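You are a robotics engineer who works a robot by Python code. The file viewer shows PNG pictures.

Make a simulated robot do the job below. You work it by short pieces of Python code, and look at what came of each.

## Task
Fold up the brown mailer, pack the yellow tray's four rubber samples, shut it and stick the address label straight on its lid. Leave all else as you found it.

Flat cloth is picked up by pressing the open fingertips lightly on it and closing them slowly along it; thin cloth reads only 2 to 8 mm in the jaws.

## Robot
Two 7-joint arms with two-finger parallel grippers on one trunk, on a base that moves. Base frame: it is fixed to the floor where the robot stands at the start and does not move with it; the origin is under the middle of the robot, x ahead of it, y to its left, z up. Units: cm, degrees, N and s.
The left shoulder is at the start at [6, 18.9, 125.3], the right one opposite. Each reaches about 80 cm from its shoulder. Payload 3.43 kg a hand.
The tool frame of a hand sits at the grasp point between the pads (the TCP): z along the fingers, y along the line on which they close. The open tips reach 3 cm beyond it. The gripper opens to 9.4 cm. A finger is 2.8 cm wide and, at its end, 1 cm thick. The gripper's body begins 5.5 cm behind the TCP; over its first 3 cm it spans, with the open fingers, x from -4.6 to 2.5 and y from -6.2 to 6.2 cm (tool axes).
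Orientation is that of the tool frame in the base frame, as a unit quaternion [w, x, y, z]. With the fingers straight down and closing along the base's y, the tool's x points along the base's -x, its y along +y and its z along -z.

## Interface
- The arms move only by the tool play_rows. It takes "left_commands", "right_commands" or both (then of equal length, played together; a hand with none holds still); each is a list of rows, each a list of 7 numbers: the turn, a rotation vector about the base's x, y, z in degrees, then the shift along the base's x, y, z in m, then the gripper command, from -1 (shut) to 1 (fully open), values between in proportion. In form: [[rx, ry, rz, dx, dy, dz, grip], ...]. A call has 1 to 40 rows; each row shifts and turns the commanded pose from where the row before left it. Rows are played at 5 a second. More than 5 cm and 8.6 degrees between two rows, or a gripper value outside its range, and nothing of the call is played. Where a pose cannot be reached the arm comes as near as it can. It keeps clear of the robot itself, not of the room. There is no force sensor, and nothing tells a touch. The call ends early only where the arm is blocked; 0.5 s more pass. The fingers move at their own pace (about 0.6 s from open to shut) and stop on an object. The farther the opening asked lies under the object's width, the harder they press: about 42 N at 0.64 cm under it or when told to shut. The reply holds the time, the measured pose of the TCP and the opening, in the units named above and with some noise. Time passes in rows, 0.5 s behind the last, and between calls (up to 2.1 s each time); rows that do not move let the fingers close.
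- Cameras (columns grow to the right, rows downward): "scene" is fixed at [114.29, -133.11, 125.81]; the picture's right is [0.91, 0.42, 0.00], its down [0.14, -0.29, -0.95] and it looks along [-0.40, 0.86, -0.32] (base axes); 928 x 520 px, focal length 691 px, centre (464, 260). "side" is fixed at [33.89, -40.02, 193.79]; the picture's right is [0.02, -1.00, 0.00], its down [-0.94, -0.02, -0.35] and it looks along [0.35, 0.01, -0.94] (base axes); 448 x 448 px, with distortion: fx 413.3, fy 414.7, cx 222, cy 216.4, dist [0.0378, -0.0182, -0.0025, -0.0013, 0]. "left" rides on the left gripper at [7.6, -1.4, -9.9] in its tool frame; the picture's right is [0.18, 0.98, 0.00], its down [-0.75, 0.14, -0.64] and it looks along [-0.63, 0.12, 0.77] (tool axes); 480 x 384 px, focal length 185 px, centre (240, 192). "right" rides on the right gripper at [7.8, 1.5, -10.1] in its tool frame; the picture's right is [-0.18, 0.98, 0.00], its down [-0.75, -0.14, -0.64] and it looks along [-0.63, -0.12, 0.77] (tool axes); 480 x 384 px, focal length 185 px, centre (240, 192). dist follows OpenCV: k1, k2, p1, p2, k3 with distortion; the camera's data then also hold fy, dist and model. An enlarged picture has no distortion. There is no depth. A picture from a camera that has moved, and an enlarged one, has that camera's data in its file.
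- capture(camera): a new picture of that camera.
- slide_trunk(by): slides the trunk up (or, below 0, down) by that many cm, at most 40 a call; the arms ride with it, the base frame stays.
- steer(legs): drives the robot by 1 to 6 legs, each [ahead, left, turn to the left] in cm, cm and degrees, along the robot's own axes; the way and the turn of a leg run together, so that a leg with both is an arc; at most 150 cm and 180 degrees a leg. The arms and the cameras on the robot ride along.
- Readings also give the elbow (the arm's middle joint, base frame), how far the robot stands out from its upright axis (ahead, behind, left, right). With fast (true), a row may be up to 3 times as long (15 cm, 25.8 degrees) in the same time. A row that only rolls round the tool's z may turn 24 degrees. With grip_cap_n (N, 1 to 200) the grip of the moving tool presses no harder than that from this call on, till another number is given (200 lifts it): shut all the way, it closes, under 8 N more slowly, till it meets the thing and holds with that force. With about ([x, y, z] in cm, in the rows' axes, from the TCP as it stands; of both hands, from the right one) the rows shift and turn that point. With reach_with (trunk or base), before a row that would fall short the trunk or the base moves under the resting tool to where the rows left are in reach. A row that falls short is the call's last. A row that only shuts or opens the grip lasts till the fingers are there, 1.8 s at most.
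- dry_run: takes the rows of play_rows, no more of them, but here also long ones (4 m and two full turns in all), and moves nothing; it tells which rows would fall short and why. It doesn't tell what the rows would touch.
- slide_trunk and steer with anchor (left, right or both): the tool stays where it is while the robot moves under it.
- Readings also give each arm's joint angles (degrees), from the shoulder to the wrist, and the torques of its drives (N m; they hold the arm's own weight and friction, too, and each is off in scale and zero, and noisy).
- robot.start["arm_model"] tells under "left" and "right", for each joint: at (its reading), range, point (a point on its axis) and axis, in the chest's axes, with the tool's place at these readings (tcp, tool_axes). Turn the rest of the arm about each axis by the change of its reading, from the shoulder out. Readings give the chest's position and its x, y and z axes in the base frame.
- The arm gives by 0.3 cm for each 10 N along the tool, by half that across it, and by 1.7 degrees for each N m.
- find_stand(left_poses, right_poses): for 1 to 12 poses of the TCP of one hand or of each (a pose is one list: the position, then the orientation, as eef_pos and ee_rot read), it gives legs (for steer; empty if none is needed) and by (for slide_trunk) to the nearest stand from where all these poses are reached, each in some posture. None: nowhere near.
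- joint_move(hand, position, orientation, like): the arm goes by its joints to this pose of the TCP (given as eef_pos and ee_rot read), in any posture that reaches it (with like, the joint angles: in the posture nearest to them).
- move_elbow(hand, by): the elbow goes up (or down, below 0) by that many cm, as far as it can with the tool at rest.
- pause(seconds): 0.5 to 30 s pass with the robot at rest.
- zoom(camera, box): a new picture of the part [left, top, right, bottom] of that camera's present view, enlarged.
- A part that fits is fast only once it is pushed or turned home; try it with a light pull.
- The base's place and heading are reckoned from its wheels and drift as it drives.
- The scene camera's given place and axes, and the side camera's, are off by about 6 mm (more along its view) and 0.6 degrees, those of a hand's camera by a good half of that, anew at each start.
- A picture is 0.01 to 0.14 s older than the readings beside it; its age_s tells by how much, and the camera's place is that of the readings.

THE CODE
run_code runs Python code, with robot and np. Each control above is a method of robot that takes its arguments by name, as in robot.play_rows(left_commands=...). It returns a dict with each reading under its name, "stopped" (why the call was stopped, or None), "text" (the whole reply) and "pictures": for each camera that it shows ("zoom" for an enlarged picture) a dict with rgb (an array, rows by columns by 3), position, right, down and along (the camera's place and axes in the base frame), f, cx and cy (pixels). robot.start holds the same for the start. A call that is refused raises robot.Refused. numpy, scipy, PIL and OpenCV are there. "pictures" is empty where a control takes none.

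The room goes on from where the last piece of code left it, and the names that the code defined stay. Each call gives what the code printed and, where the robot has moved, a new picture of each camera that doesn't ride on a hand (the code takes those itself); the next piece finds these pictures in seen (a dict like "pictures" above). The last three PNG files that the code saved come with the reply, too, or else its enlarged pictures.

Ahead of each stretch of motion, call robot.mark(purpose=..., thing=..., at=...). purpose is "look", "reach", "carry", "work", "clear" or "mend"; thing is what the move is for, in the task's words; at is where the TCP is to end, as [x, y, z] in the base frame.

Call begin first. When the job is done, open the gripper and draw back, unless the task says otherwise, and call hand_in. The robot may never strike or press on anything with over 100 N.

Request:
begin()

```text
The code runs in /workdir/runs/start0.
clock: 0.0
left_eef_pos: [43.43, -7.28, 103.9]
left_ee_rot: [0.0, 0.0, 1.0, -0.001]
left_gripper_width: 9.4
left_joint angles: [-34.9, 41.0, 15.6, 84.1, 0.0, 39.1, 34.9]
left_joint torques: [-0.86, -15.27, -8.36, -4.21, 0.24, -0.11, -0.11]
left_elbow: [27.06, 4.47, 143.17]
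right_eef_pos: [17.41, -52.87, 104.44]
right_ee_rot: [-0.001, 0.001, 1.0, 0.001]
right_gripper_width: 9.43
right_joint angles: [71.6, 15.6, 39.0, 95.7, 0.0, 29.6, -71.5]
right_joint torques: [-0.08, -10.27, -8.49, -3.1, -0.05, -0.02, 0.01]
right_elbow: [11.85, -37.31, 146.97]
trunk travel left (down, up): [-82.5, 16.5]
robot x, y, heading: [0.31, 0.09, 0.0]
stands out: [48.8, 23.0, 27.8, 59.1]
chest position: [0.18, -0.23, 125.28]
chest axes: [[1.0, 0.0, -0.001], [0.0, 1.0, 0.0018], [0.001, -0.0018, 1.0]]
at 0 s; pictures: scene, side
```

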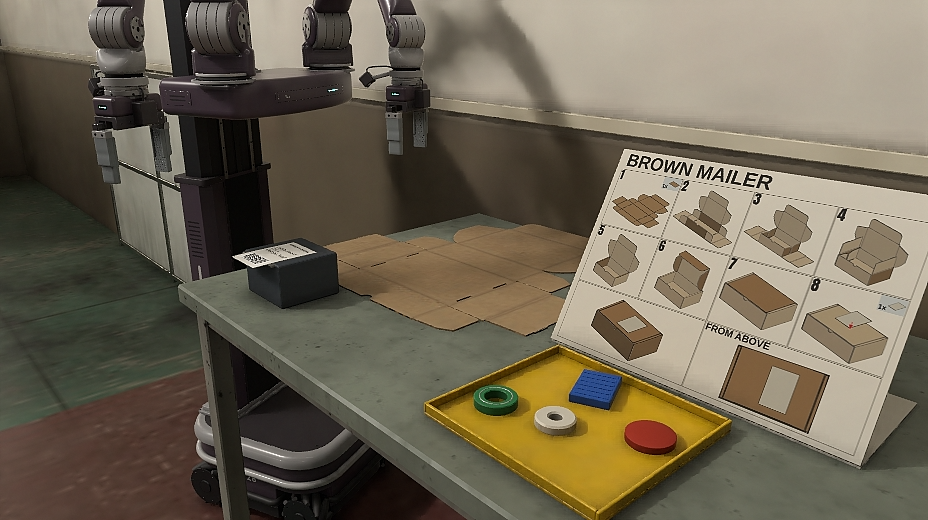

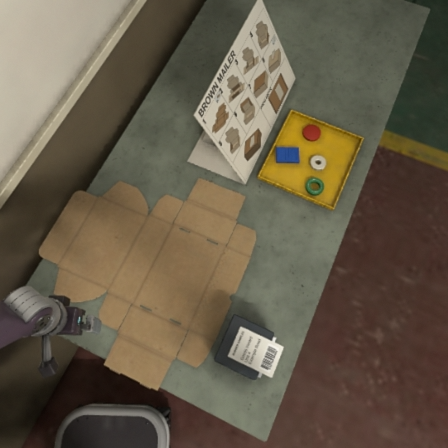

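```python
print(robot.start.keys())
print(robot.start['arm_model'])
from PIL import Image
def sv(p,n): Image.fromarray(np.asarray(p['rgb']).astype(np.uint8)).save(n)
r=robot.zoom(camera='scene',box=[590,140,780,310]); sv(r['pictures']['zoom'],'z1.png'); print({k:(v if k!='rgb' else v.shape) for k,v in r['pictures']['zoom'].items()})
r=robot.zoom(camera='scene',box=[730,170,928,370]); sv(r['pictures']['zoom'],'z2.png')
r=robot.zoom(camera='scene',box=[570,270,870,450]); sv(r['pictures']['zoom'],'z3.png')
```

```text
dict_keys(['stopped', 'text', 'clock', 'left_eef_pos', 'left_ee_rot', 'left_gripper_width', 'left_joint angles', 'left_joint torques', 'left_elbow', 'right_eef_pos', 'right_ee_rot', 'right_gripper_width', 'right_joint angles', 'right_joint torques', 'right_elbow', 'trunk travel left (down, up)', 'robot x, y, heading', 'stands out', 'chest position', 'chest axes', 'pictures', 'arm_model'])
{'left': {'at': [-34.86, 41.04, 15.57, 84.1, 0.01, 39.14, 34.86], 'range': [[-129.0, 129.0], [-18.0, 155.0], [-26.0, 95.0], [2.0, 147.0], [-164.0, 164.0], [-115.0, 55.0], [-172.0, 172.0]], 'point': [[5.88, 19.09, -9.99], [5.87, 19.11, 0.01], [14.41, 13.17, 12.01], [26.85, 4.52, 17.88], [33.56, -0.16, 13.39], [43.13, -6.84, -0.82], [43.15, -6.87, -7.82]], 'axis': [[-0.001, 0.0018, 1.0], [0.5716, 0.8206, -0.0009], [0.5716, 0.8206, -0.0009], [0.5716, 0.8206, -0.0009], [-0.5204, 0.3633, 0.7727], [0.5715, 0.8206, -0.001], [-0.0032, 0.0034, 1.0]], 'slides': [False, False, False, False, False, False, False], 'tcp': [43.19, -6.91, -21.32], 'tool_axes': [[-1.0, -0.0002, -0.0032], [-0.0002, 1.0, -0.0034], [0.0032, -0.0034, -1.0]]}, 'right': {'at': [71.57, 15.64, 39.0, 95.68, -0.03, 29.64, -71.54], 'range': [[-129.0, 129.0], [-18.0, 155.0], [-26.0, 95.0], [2.0, 147.0], [-164.0, 164.0],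 [-115.0, 55.0], [-172.0, 172.0]], 'point': [[5.88, -18.68, -9.92], [5.87, -18.66, 0.08], [7.21, -22.69, 15.38], [11.93, -36.87, 21.77], [14.25, -43.8, 15.98], [17.14, -52.47, 0.02], [17.15, -52.49, -6.98]], 'axis': [[0.001, -0.0018, -1.0], [0.9487, 0.3161, 0.0004], [0.9487, 0.3161, 0.0004], [0.9487, 0.3161, 0.0004], [0.1574, -0.4713, -0.8678], [0.9486, 0.3166, 0.0001], [0.001, -0.0026, -1.0]], 'slides': [False, False, False, False, False, False, False], 'tcp': [17.16, -52.53, -20.48], 'tool_axes': [[-1.0, 0.0, -0.001], [0.0, 1.0, -0.0026], [0.001, -0.0026, -1.0]]}}
{'position': array([ 114.29, -133.11,  125.81]), 'right': array([0.9067, 0.4218, 0.    ]), 'down': array([ 0.1353, -0.2909, -0.9471]), 'along': array([-0.3995,  0.8587, -0.3209]), 'f': 2112.9, 'cx': -212.0, 'cy': 367.1, 'age_s': 0.084, 'rgb': (520, 928, 3)}
at 0 s; pictures: z1.png, z2.png, z3.png
```

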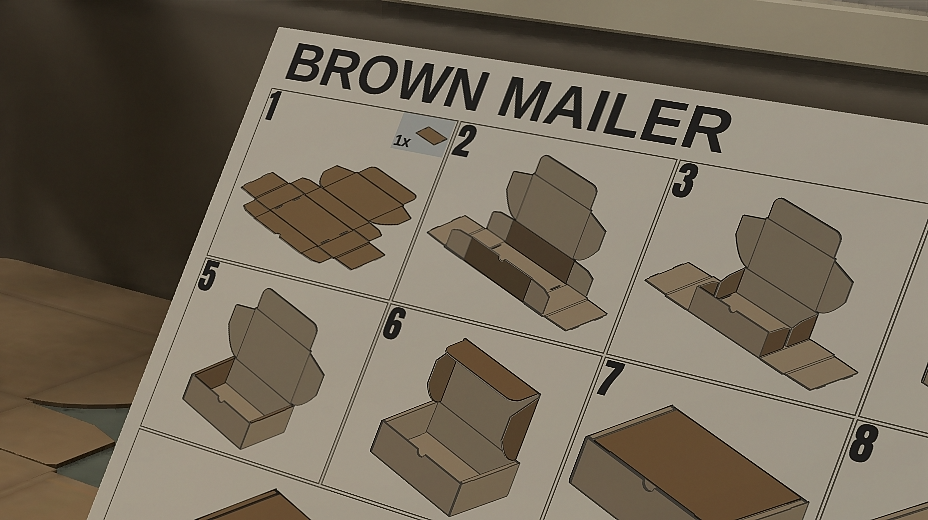

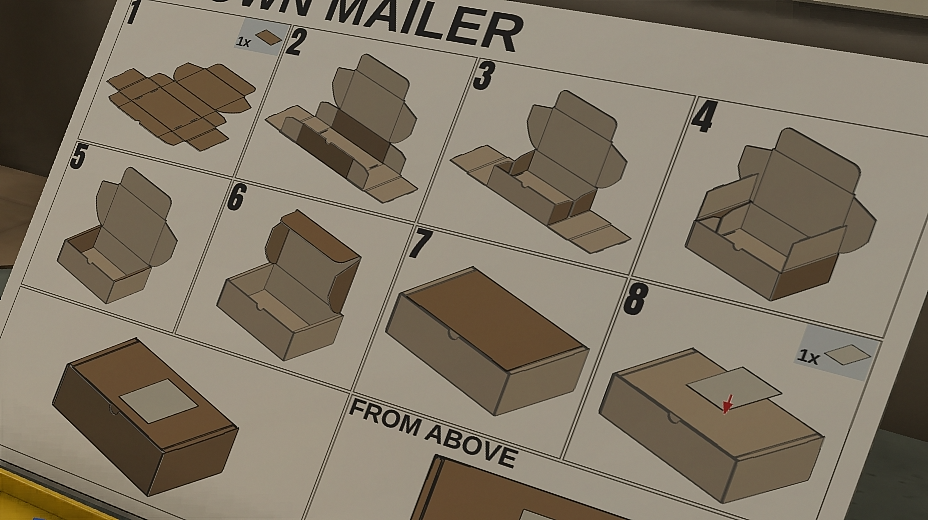

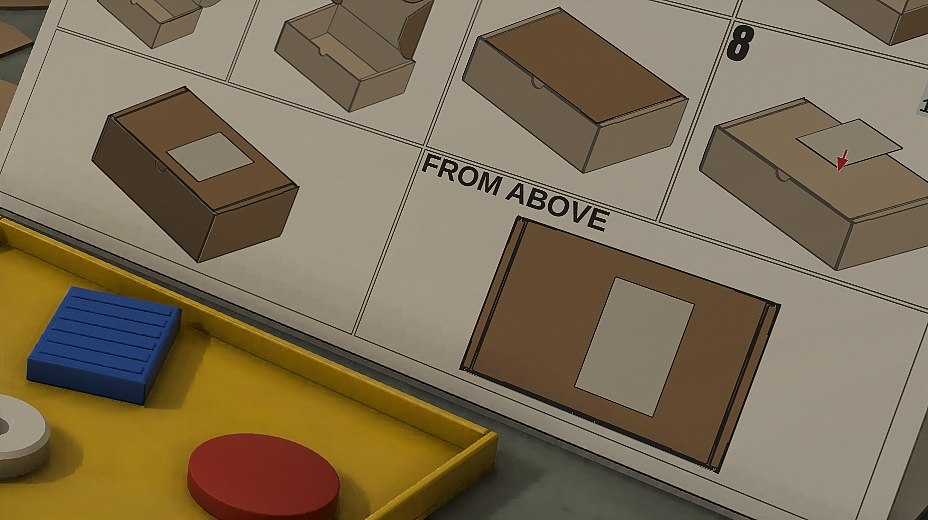

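```python
for i,b in enumerate([[605,170,745,260],[735,195,915,295],[585,225,725,320]]):
    r=robot.zoom(camera='scene',box=b); sv(r['pictures']['zoom'],f'z{i}.png')
```

```text
at 0 s; pictures: z0.png, z1.png, z2.png
```

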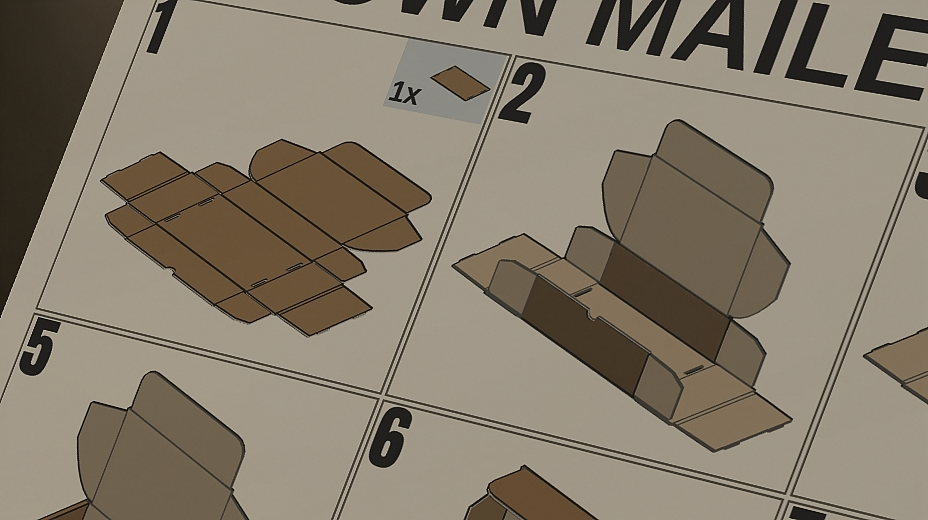

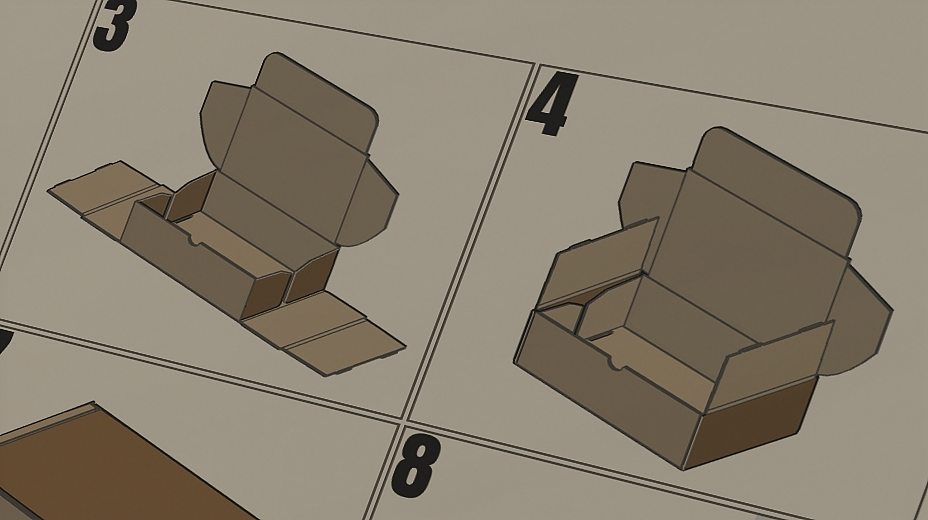

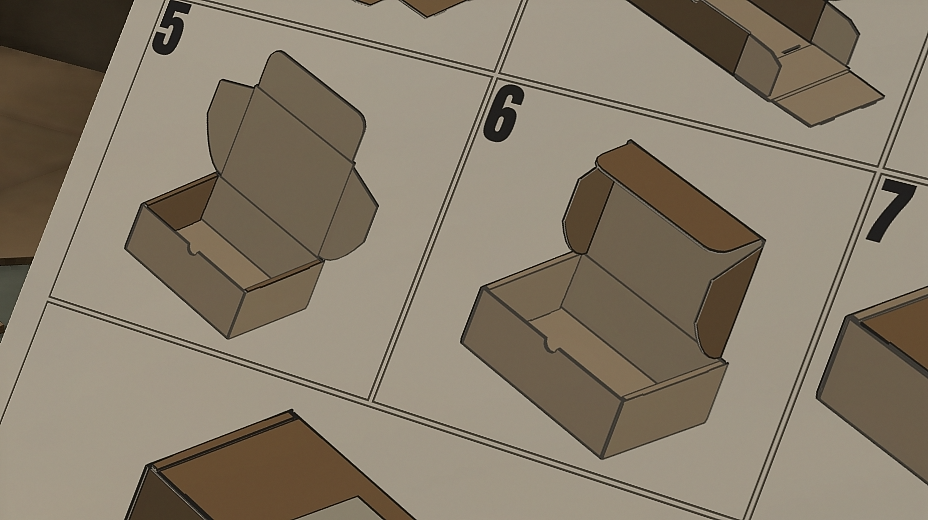

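```python
Z={}
r=robot.zoom(camera='side',box=[30,165,275,410]); Z['blank']=r['pictures']['zoom']; sv(Z['blank'],'z0.png'); print({k:(v if k!='rgb' else v.shape) for k,v in r['pictures']['zoom'].items()})
r=robot.zoom(camera='scene',box=[310,200,610,360]); Z['blank_s']=r['pictures']['zoom']; sv(Z['blank_s'],'z1.png')
r=robot.zoom(camera='scene',box=[210,220,370,320]); Z['label_s']=r['pictures']['zoom']; sv(Z['label_s'],'z2.png')
print({k:(v if k!='rgb' else v.shape) for k,v in robot.start['pictures']['side'].items()})
```

```text
{'position': array([ 33.89, -40.02, 193.79]), 'right': array([ 0.0241, -0.9997,  0.    ]), 'down': array([-0.9352, -0.0225, -0.3534]), 'along': array([ 0.3533,  0.0085, -0.9355]), 'f': 761.2, 'cx': 350.3, 'cy': 94.0, 'age_s': 0.067, 'rgb': (448, 448, 3)}
{'position': array([ 33.89, -40.02, 193.79]), 'right': array([ 0.0241, -0.9997,  0.    ]), 'down': array([-0.9352, -0.0225, -0.3534]), 'along': array([ 0.3533,  0.0085, -0.9355]), 'f': 413.3, 'cx': 222.0, 'cy': 216.4, 'fy': 414.7, 'dist': array([ 0.0378, -0.0182, -0.0025, -0.0013,  0.    ]), 'model': 'radial', 'age_s': 0.067, 'rgb': (448, 448, 3)}
at 0 s; pictures: z0.png, z1.png, z2.png
```

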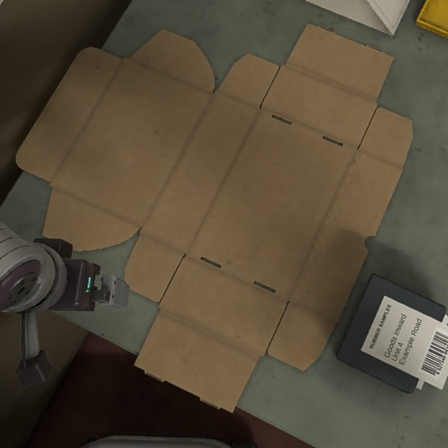

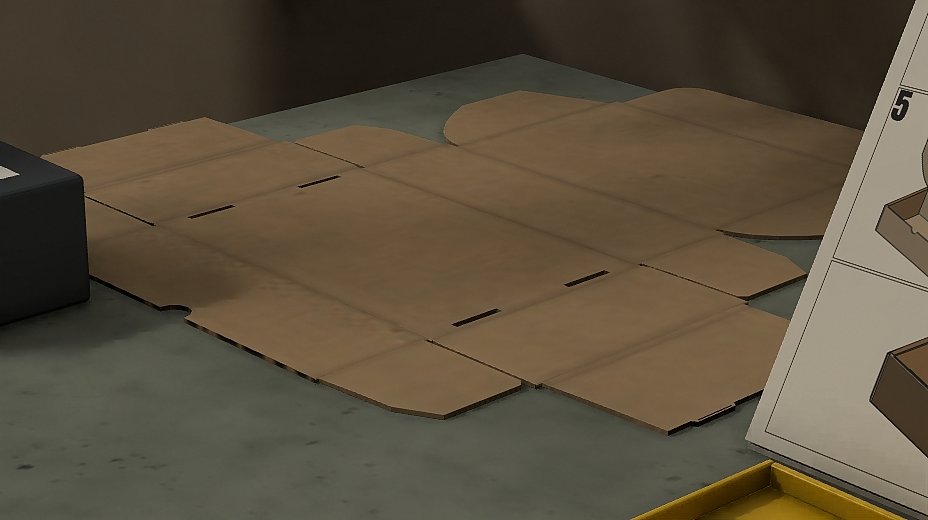

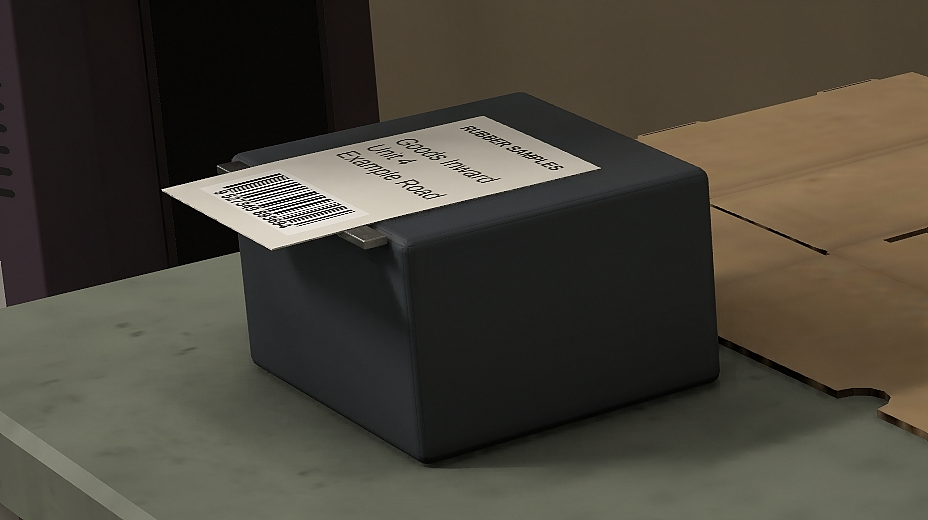

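```python
import cv2
from scipy.spatial.transform import Rotation as Rot
from PIL import Image, ImageDraw
np.set_printoptions(precision=2,suppress=True,linewidth=160)
def ray(p,u,v):
    fy=p.get('fy',p['f'])
    if 'dist' in p and p['dist'] is not None:
        K=np.array([[p['f'],0,p['cx']],[0,fy,p['cy']],[0,0,1.]])
        x,y=cv2.undistortPoints(np.array([[[u,v]]],float),K,np.array(p['dist'],float))[0,0]
    else:
        x,y=(u-p['cx'])/p['f'],(v-p['cy'])/fy
    d=np.array(p['along'])+x*np.array(p['right'])+y*np.array(p['down'])
    return np.array(p['position'],float),d/np.linalg.norm(d)
def proj(p,P):
    d=np.array(P,float)-np.array(p['position'])
    z=d@p['along']; x=d@p['right']/z; y=d@p['down']/z
    if 'dist' in p and p['dist'] is not None:
        k1,k2,p1,p2,k3=p['dist']; r2=x*x+y*y; f=1+k1*r2+k2*r2*r2+k3*r2**3
        x,y=x*f+2*p1*x*y+p2*(r2+2*x*x), y*f+p1*(r2+2*y*y)+2*p2*x*y
    return np.array([p['cx']+p['f']*x,p['cy']+p.get('fy',p['f'])*y])
def onz(p,u,v,z):
    o,d=ray(p,u,v); return o+d*(z-o[2])/d[2]
def tri(*obs):
    A=np.zeros((3,3));b=np.zeros(3);R=[]
    for p,u,v in obs:
        o,d=ray(p,u,v);M=np.eye(3)-np.outer(d,d);A+=M;b+=M@o;R.append((o,M))
    X=np.linalg.solve(A,b)
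    return X,[round(float(np.linalg.norm(M@(X-o))),2) for o,M in R]
def zm(cam,box,name=None,scale=1):
    p=robot.zoom(camera=cam,box=box)['pictures']['zoom']
    if name:
        im=Image.fromarray(np.asarray(p['rgb']).astype(np.uint8))
        if scale!=1: im=im.resize((int(im.width*scale),int(im.height*scale)),Image.LANCZOS)
        im.save(name)
    return p
S0=robot.start['pictures']['scene']; D0=robot.start['pictures']['side']
B=Z['blank'];Bs=Z['blank_s']
for n,a,b in [('slotFR',(332,141),(475,317)),('slotBR',(282,119),(586,278)),('slotFL',(264,287),(212,211)),('slotBL',(211,262),(319,181)),('earFR',(411,120),(443,416))]:
    print(n,tri((B,*a),(Bs,*b)))
print('table corner',tri((D0,267,440),(S0,179,286)))
Z['a']=zm('side',[130,175,265,310],'z0.png',2)
Z['b']=zm('side',[95,265,230,400],'z1.png',2)
Z['c']=zm('side',[35,175,170,310],'z2.png',2)
```

```text
slotFR (array([ 68.59, -36.16,  82.57]), [0.48, 0.48])
slotBR (array([ 71.91, -28.36,  82.65]), [0.45, 0.45])
slotFL (array([ 46.54, -27.18,  82.65]), [0.43, 0.43])
slotBL (array([ 49.82, -19.37,  82.71]), [0.37, 0.37])
earFR (array([ 72.4 , -48.2 ,  82.42]), [0.57, 0.57])
table corner (array([ 19.75, -50.82,  82.16]), [0.44, 0.44])
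at 0 s; pictures: z0.png, z1.png, z2.png
```

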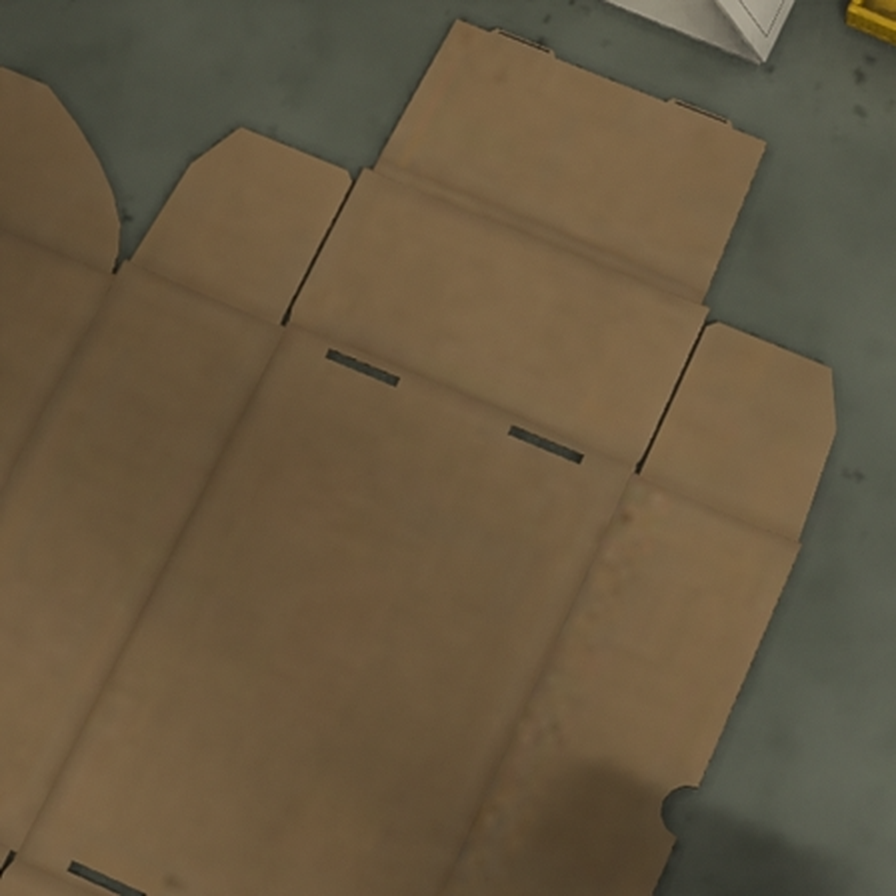

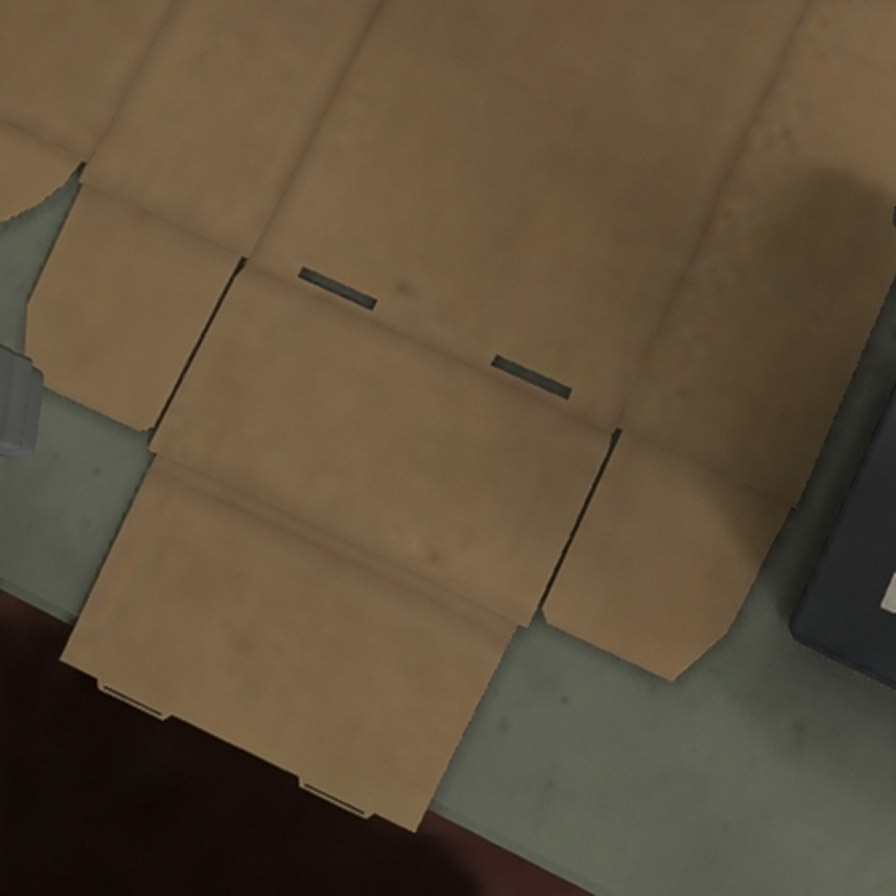

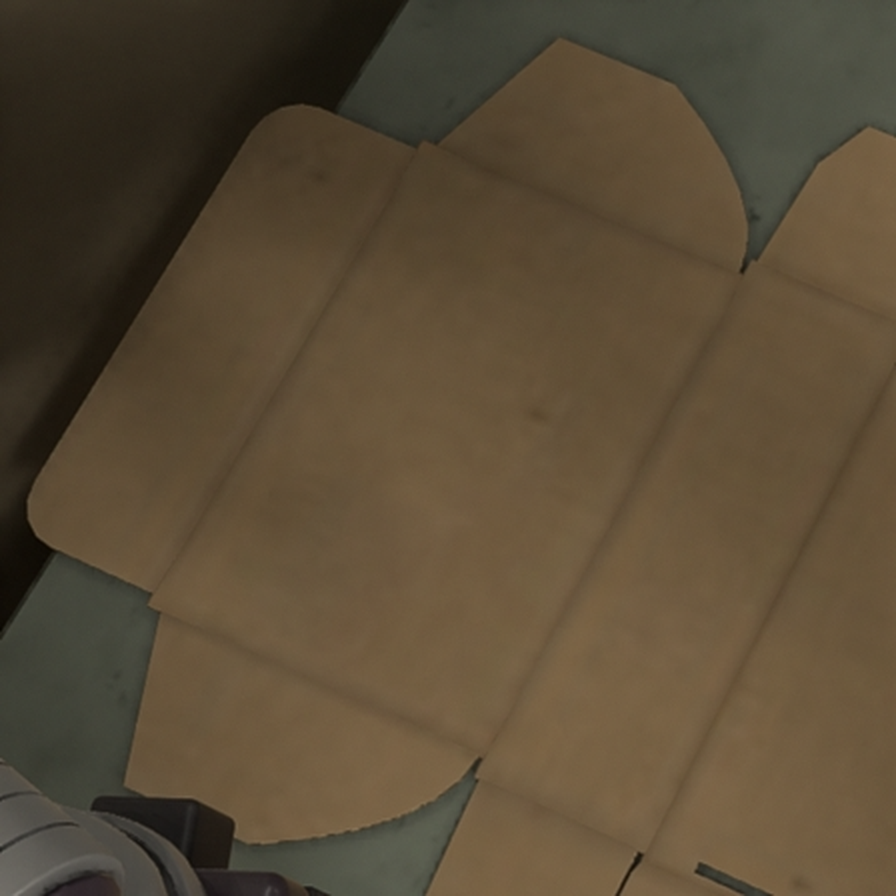

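```python
zb=82.6
pts={'a':{'baseBR':(285,324),'baseFR':(638,472),'slotBR1':(328,353),'slotBR2':(398,382),'slotFR1':(511,430),'slotFR2':(582,459),'outerBR':(363,168),'outerFR':(709,307),'innerBR0':(375,168),'innerFR0':(703,303),'innerBR':(458,18),'innerFR':(767,143),'tabB1':(497,29),'tabB2':(551,49),'tabF1':(674,99),'tabF2':(729,120),
 'frontTopR':(801,544),'earFR1':(835,428),'earFR2':(832,368),'earFR3':(718,322),'notch1':(697,787),'notch2':(676,838),'notch3':(661,808),'backTopR':(125,261),'earBR1':(190,163),'earBR2':(240,127),'earBR3':(349,172),'lidBR':(115,272)},
 'b':{'baseBL':(243,259),'baseFL':(619,430),'slotBL1':(300,272),'slotBL2':(376,304),'slotFL1':(494,360),'slotFL2':(570,394),'outerBL':(149,450),'outerFL':(527,627),'innerBL':(60,660),'innerFL':(416,832),'frontTopL':(795,508),'earFL1':(727,633),'earFL2':(672,681),'earFL3':(545,620),'backTopL':(80,182),'earBL1':(27,303)},
 'c':{'lidFR':(422,141),'lidFL':(149,604),'lidBR':(743,272),'lidBL':(479,759),'dustR0':(438,147),'dustR1':(560,38),'dustR2':(676,85),'dustR3':(735,180),'dustL1':(124,786),'tuckR':(255,125),'tuckL':(35,482),'tuckR0':(416,148),'tuckR1':(320,108),'tableB1':(406,0),'tableB2':(0,638)}}
W={}
for k,d in pts.items():
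    for n,(u,v) in d.items(): W[n]=onz(Z[k],u/2-.25,v/2-.25,zb)
c0=(W['baseBR']+W['baseFR']+W['baseBL']+W['baseFL'])/4
ex=(W['baseBR']+W['baseFR']-W['baseBL']-W['baseFL']); ex/=np.linalg.norm(ex); ey=np.cross([0,0,1],ex)
print(c0,ex,np.degrees(np.arctan2(ex[1],ex[0])))
def loc(P): d=np.array(P)-c0; return np.array([d@ex,d@ey,P[2]])
for n in W: print(n,loc(W[n])[:2])
for n,(u,v) in {'tblFL':(267,440),'tblFR':(429,9),'tblBL':(22,288),'tblB':(205,0),'card1':(246,183),'card2':(189,161),'card3':(296,79),'tray1':(259,177),'tray2':(333,209),'tray3':(364,139),'tray4':(292,110)}.items(): print(n,loc(onz(D0,u,v,82.3)),onz(D0,u,v,82.3))
print('table BL',loc(onz(S0,479,213,82.3)))
print('robot',loc([0,0,0]))
Z['l']=zm('side',[205,300,295,390],'z0.png',2)
Z['t']=zm('side',[250,100,370,220],'z1.png',2)
Z['ts']=zm('scene',[415,335,740,520],'z2.png',1)
```

```text
[ 58.8  -28.04  82.6 ] [ 0.92 -0.38  0.  ] -22.46938053477268
baseBR [12.27  8.26]
baseFR [12.34 -8.26]
slotBR1 [11.83  6.  ]
slotBR2 [11.86  2.7 ]
slotFR1 [11.86 -2.6 ]
slotFR2 [11.91 -5.87]
outerBR [20.19  8.35]
outerFR [20.36 -8.09]
innerBR0 [20.4   7.87]
innerFR0 [20.42 -7.79]
innerBR [28.49  7.62]
innerFR [28.46 -7.41]
tabB1 [28.7   5.79]
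tabB2 [28.78  3.17]
tabF1 [28.75 -2.82]
tabF2 [28.8  -5.45]
frontTopR [ 12.23 -15.74]
earFR1 [ 17.5  -15.12]
earFR2 [ 19.93 -13.99]
earFR3 [19.88 -8.72]
notch1 [  1.17 -15.76]
notch2 [ -1.05 -15.79]
notch3 [ -0.19 -14.76]
backTopR [12.07 15.89]
earBR1 [17.33 15.41]
earBR2 [19.76 14.17]
earBR3 [19.77  8.83]
lidBR [11.44 16.03]
baseBL [-12.36   8.31]
baseFL [-12.26  -8.31]
slotBL1 [-11.89   5.98]
slotBL2 [-11.78   2.63]
slotFL1 [-11.84  -2.64]
slotFL2 [-11.8   -5.95]
outerBL [-20.37   8.16]
outerFL [-20.27  -8.23]
innerBL [-28.53   7.5 ]
innerFL [-28.44  -7.64]
frontTopL [-12.15 -15.81]
earFL1 [-17.38 -15.31]
earFL2 [-19.79 -14.12]
earFL3 [-19.77  -8.75]
backTopL [-12.3   15.79]
earBL1 [-17.36  15.34]
lidFR [11.21 31.78]
lidFL [-11.49  31.68]
lidBL [-11.6   16.06]
dustR0 [11.24 30.99]
dustR1 [18.06 28.65]
dustR2 [18.11 22.84]
dustR3 [15.12 18.34]
dustL1 [-18.34  28.61]
tuckR [ 8.9  38.89]
tuckL [-8.94 38.83]
tuckR0 [10.81 31.85]
tuckR1 [10.77 36.69]
tableB1 [16.92 35.88]
tableB2 [-15.2   36.52]
tblFL [-27.53 -36.37  82.3 ] [ 19.46 -51.13  82.3 ]
tblFR [119.63 -38.6   82.3 ] [ 154.59 -109.42   82.3 ]
tblBL [-20.4   37.18  82.3 ] [54.16 14.12 82.3 ]
tblB [92.22 34.84 82.3 ] [157.33 -31.08  82.3 ]
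card1 [32.64 -5.82 82.3 ] [ 86.74 -45.89  82.3 ]
card2 [32.4  12.81 82.3 ] [ 93.63 -28.58  82.3 ]
card3 [73.66 -6.39 82.3 ] [124.42 -62.09  82.3 ]
tray1 [36.02 -8.61 82.3 ] [ 88.8  -49.76  82.3 ]
tray2 [ 35.16 -32.07  82.3 ] [ 79.03 -71.11  82.3 ]
tray3 [ 61.01 -33.38  82.3 ] [102.42 -82.2   82.3 ]
tray4 [62.   -9.38 82.3 ] [112.51 -60.4   82.3 ]
table BL [-27.11  38.05  82.3 ]
robot [-65.05   3.43   0.  ]
at 0 s; pictures: z0.png, z1.png, z2.png
```

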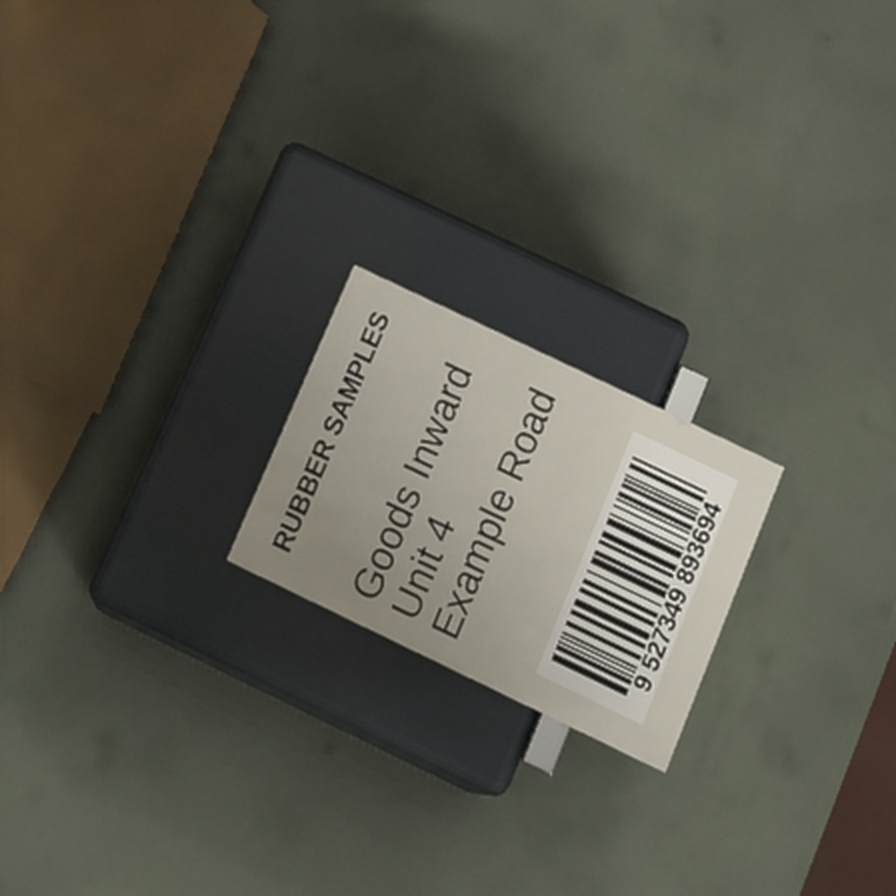

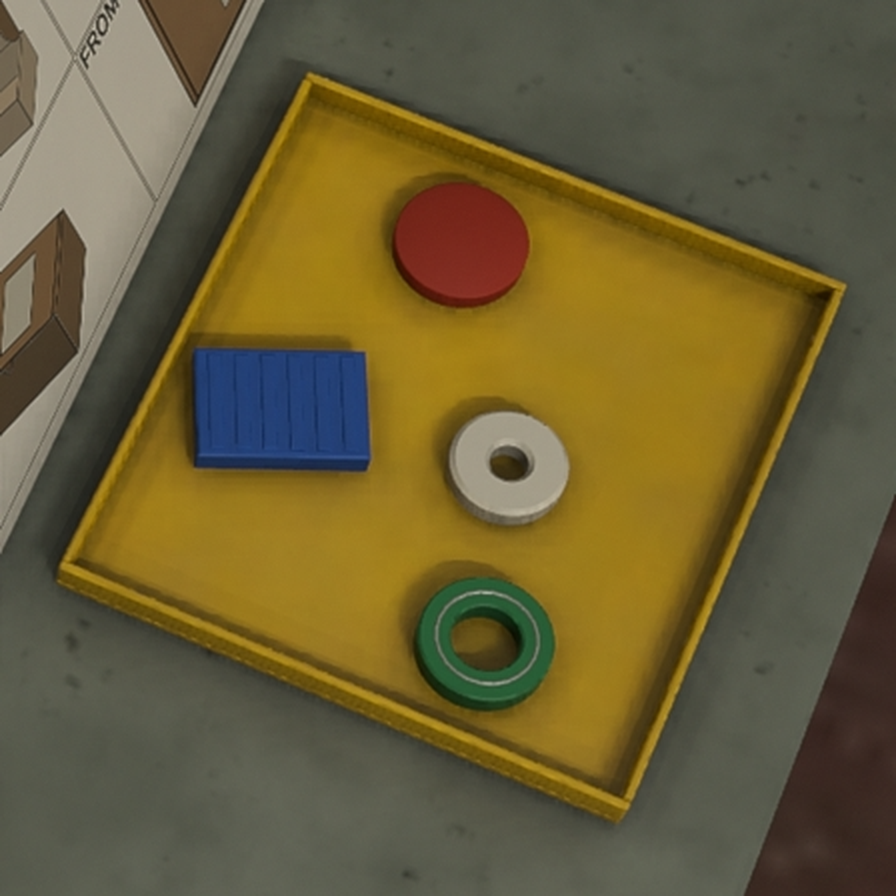

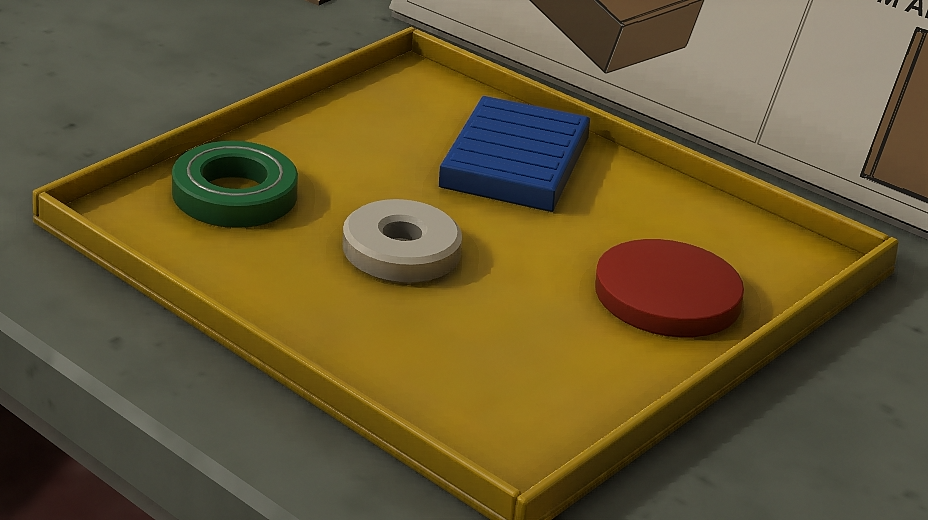

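```python
def cap(cam,name=None,scale=1):
    p=robot.capture(camera=cam)['pictures'][cam]
    if name:
        im=Image.fromarray(np.asarray(p['rgb']).astype(np.uint8))
        if scale!=1: im=im.resize((int(im.width*scale),int(im.height*scale)),Image.LANCZOS)
        im.save(name)
    return p
L0=cap('left','z0.png',2); R0=cap('right','z1.png',2)
Z['rob']=zm('scene',[60,0,460,225],'z2.png')
lb=Z['label_s'];l=Z['l']
for n,a,b in [('lab_BL',(227,560),(486,116)),('lab_BR',(355,265),(601,167)),('lab_FR',(784,467),(272,249)),('lab_FL',(667,772),(162,189)),('dispFR',(688,328),(410,245)),('dispBR',(290,146),(706,170)),('dispBL',(93,595),(523,93)),('barR',(708,379),(365,241))]:
    X,e=tri((l,a[0]/2-.25,a[1]/2-.25),(lb,*b)); print(n,X,loc(X),e, loc(onz(l,a[0]/2-.25,a[1]/2-.25,X[2])))
for n,a,b in [('green',(485,637),(235,167)),('white',(510,461),(402,225)),('red',(462,240),(669,277)),('blue1',(195,350),(589,117)),('blue2',(365,352),(555,182)),('blue3',(369,455),(440,166)),('blue4',(196,453),(483,97)),('trayFL',(627,806),(36,192)),('trayBR',(309,75),(896,238))]:
    X,e=tri((Z['t'],a[0]/2-.25,a[1]/2-.25),(Z['ts'],*b)); print(n,X,loc(X),e)
print('card top',[ (tri((D0,*a),(S0,*b))) for a,b in [((195,114),(624,149)),((246,183),(552,338)),((296,79),(861,467))]])
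print(loc(tri((D0,195,114),(S0,624,149))[0]))
```

```text
lab_BL [ 38.08 -41.    89.85] [-14.19 -19.9   89.85] [0.47, 0.47] [-14.41 -20.32  89.85]
lab_BR [ 45.03 -44.02  89.87] [ -6.62 -20.03  89.87] [0.47, 0.47] [ -6.85 -20.45  89.87]
lab_FR [ 40.53 -54.39  89.75] [ -6.81 -31.34  89.75] [0.48, 0.48] [ -7.01 -31.77  89.75]
lab_FL [ 33.56 -51.45  89.81] [-14.37 -31.28  89.81] [0.45, 0.45] [-14.56 -31.69  89.81]
dispFR [ 43.8  -52.12  89.62] [ -4.66 -27.99  89.62] [0.55, 0.55] [ -4.91 -28.48  89.62]
dispBR [ 47.91 -42.38  89.67] [ -4.58 -17.42  89.67] [0.5, 0.5] [ -4.83 -17.85  89.67]
dispBL [ 37.2  -37.83  89.67] [-16.21 -17.31  89.67] [0.45, 0.45] [-16.42 -17.7   89.67]
barR [ 42.56 -52.6   89.73] [ -5.62 -28.91  89.73] [0.5, 0.5] [ -5.84 -29.35  89.73]
green [ 86.32 -65.55  83.86] [ 39.77 -24.15  83.86] [0.72, 0.72]
white [ 94.18 -67.02  83.83] [ 47.59 -22.5   83.83] [0.76, 0.76]
red [104.61 -65.79  83.5 ] [ 56.76 -17.38  83.5 ] [0.73, 0.73]
blue1 [ 98.99 -54.62  83.72] [47.3  -9.21 83.72] [0.7, 0.7]
blue2 [ 99.   -61.43  83.98] [ 49.91 -15.49  83.98] [0.8, 0.8]
blue3 [ 94.24 -61.48  83.7 ] [ 45.54 -17.36  83.7 ] [0.61, 0.61]
blue4 [ 94.2  -54.57  83.68] [ 42.85 -10.99  83.68] [0.62, 0.62]
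trayFL [ 79.38 -70.59  83.65] [ 35.28 -31.45  83.65] [0.74, 0.74]
trayBR [112.35 -59.76  83.82] [61.61 -8.85 83.82] [0.74, 0.74]
card top [(array([ 92.7 , -31.98, 108.59]), [0.35, 0.35]), (array([ 87.01, -45.62,  82.92]), [0.57, 0.57]), (array([125.07, -61.91,  82.76]), [0.82, 0.82])]
[ 32.83   9.31 108.59]
at 0 s; pictures: z0.png, z1.png, z2.png
```

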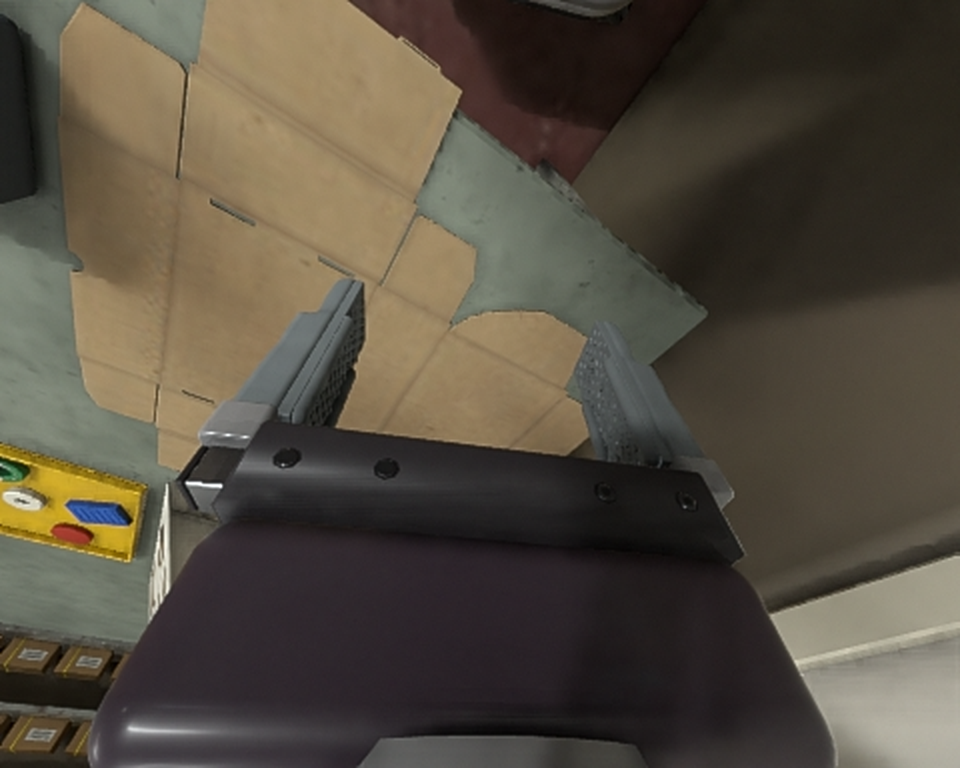

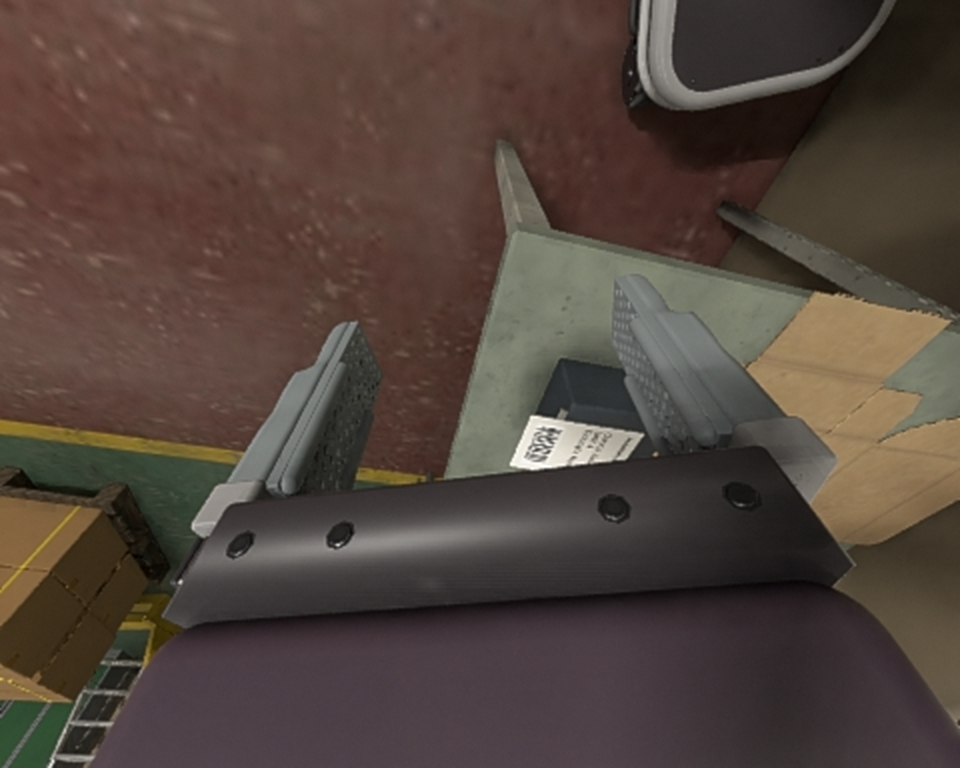

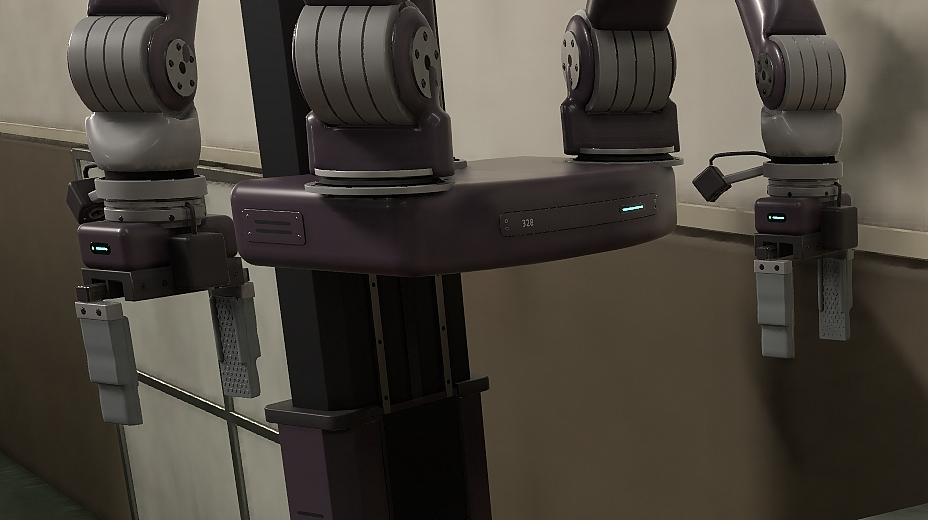

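```python
p=zm('scene',[420,280,575,345],'z0.png')
Z['fingL']=zm('scene',[340,55,495,160],'z1.png')
Z['fingR']=zm('scene',[55,85,210,190],'z2.png')
```

```text
at 0 s; pictures: z0.png, z1.png, z2.png
```

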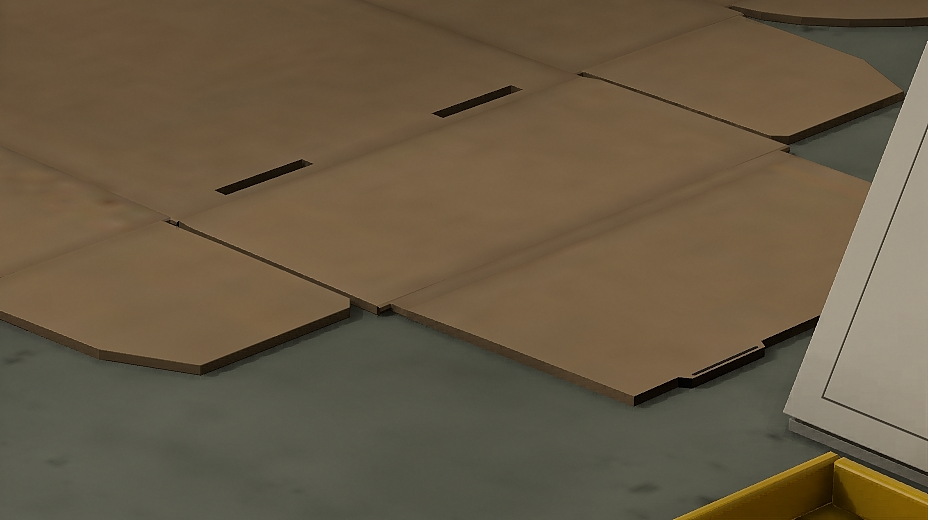

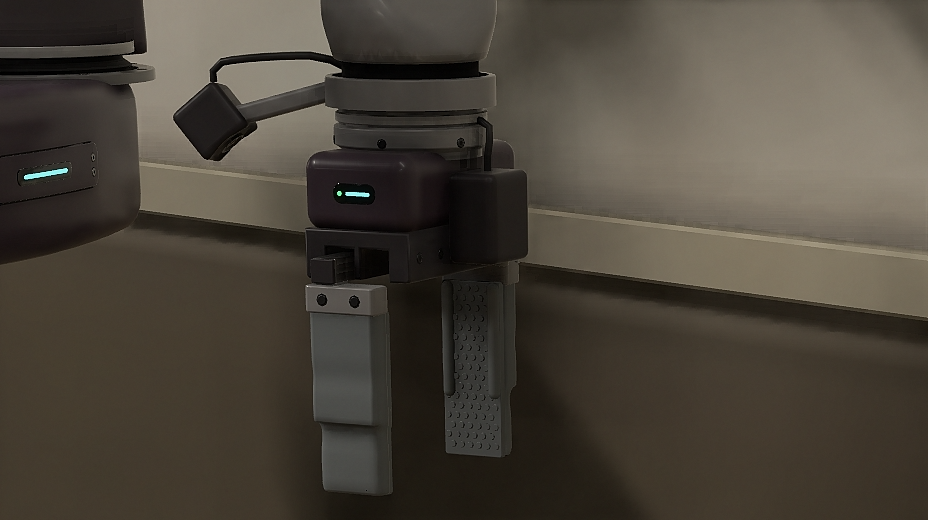

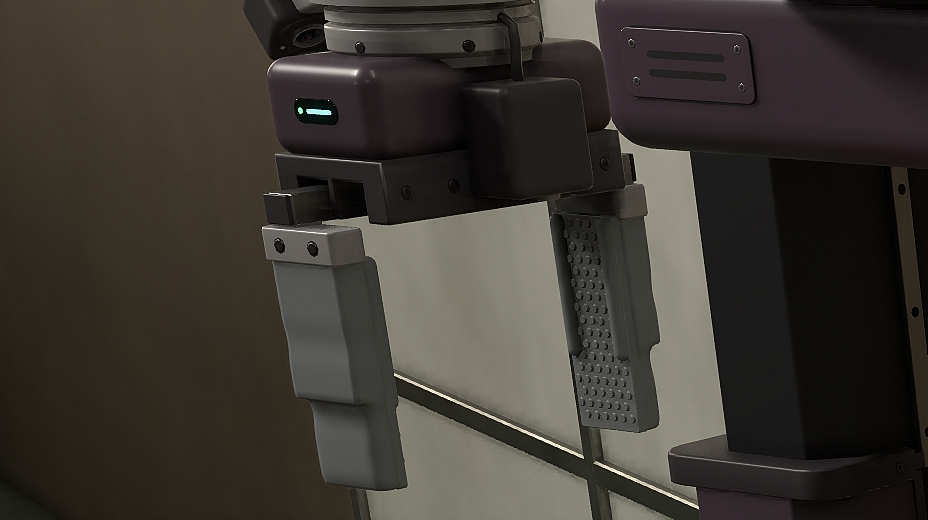

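```python
Z['base']=zm('scene',[120,170,480,520],'z0.png')
p=zm('left',[90,120,230,232],'z1.png',2)
p=zm('side',[0,270,120,390],'z2.png',2)
```

```text
at 0 s; pictures: z0.png, z1.png, z2.png
```

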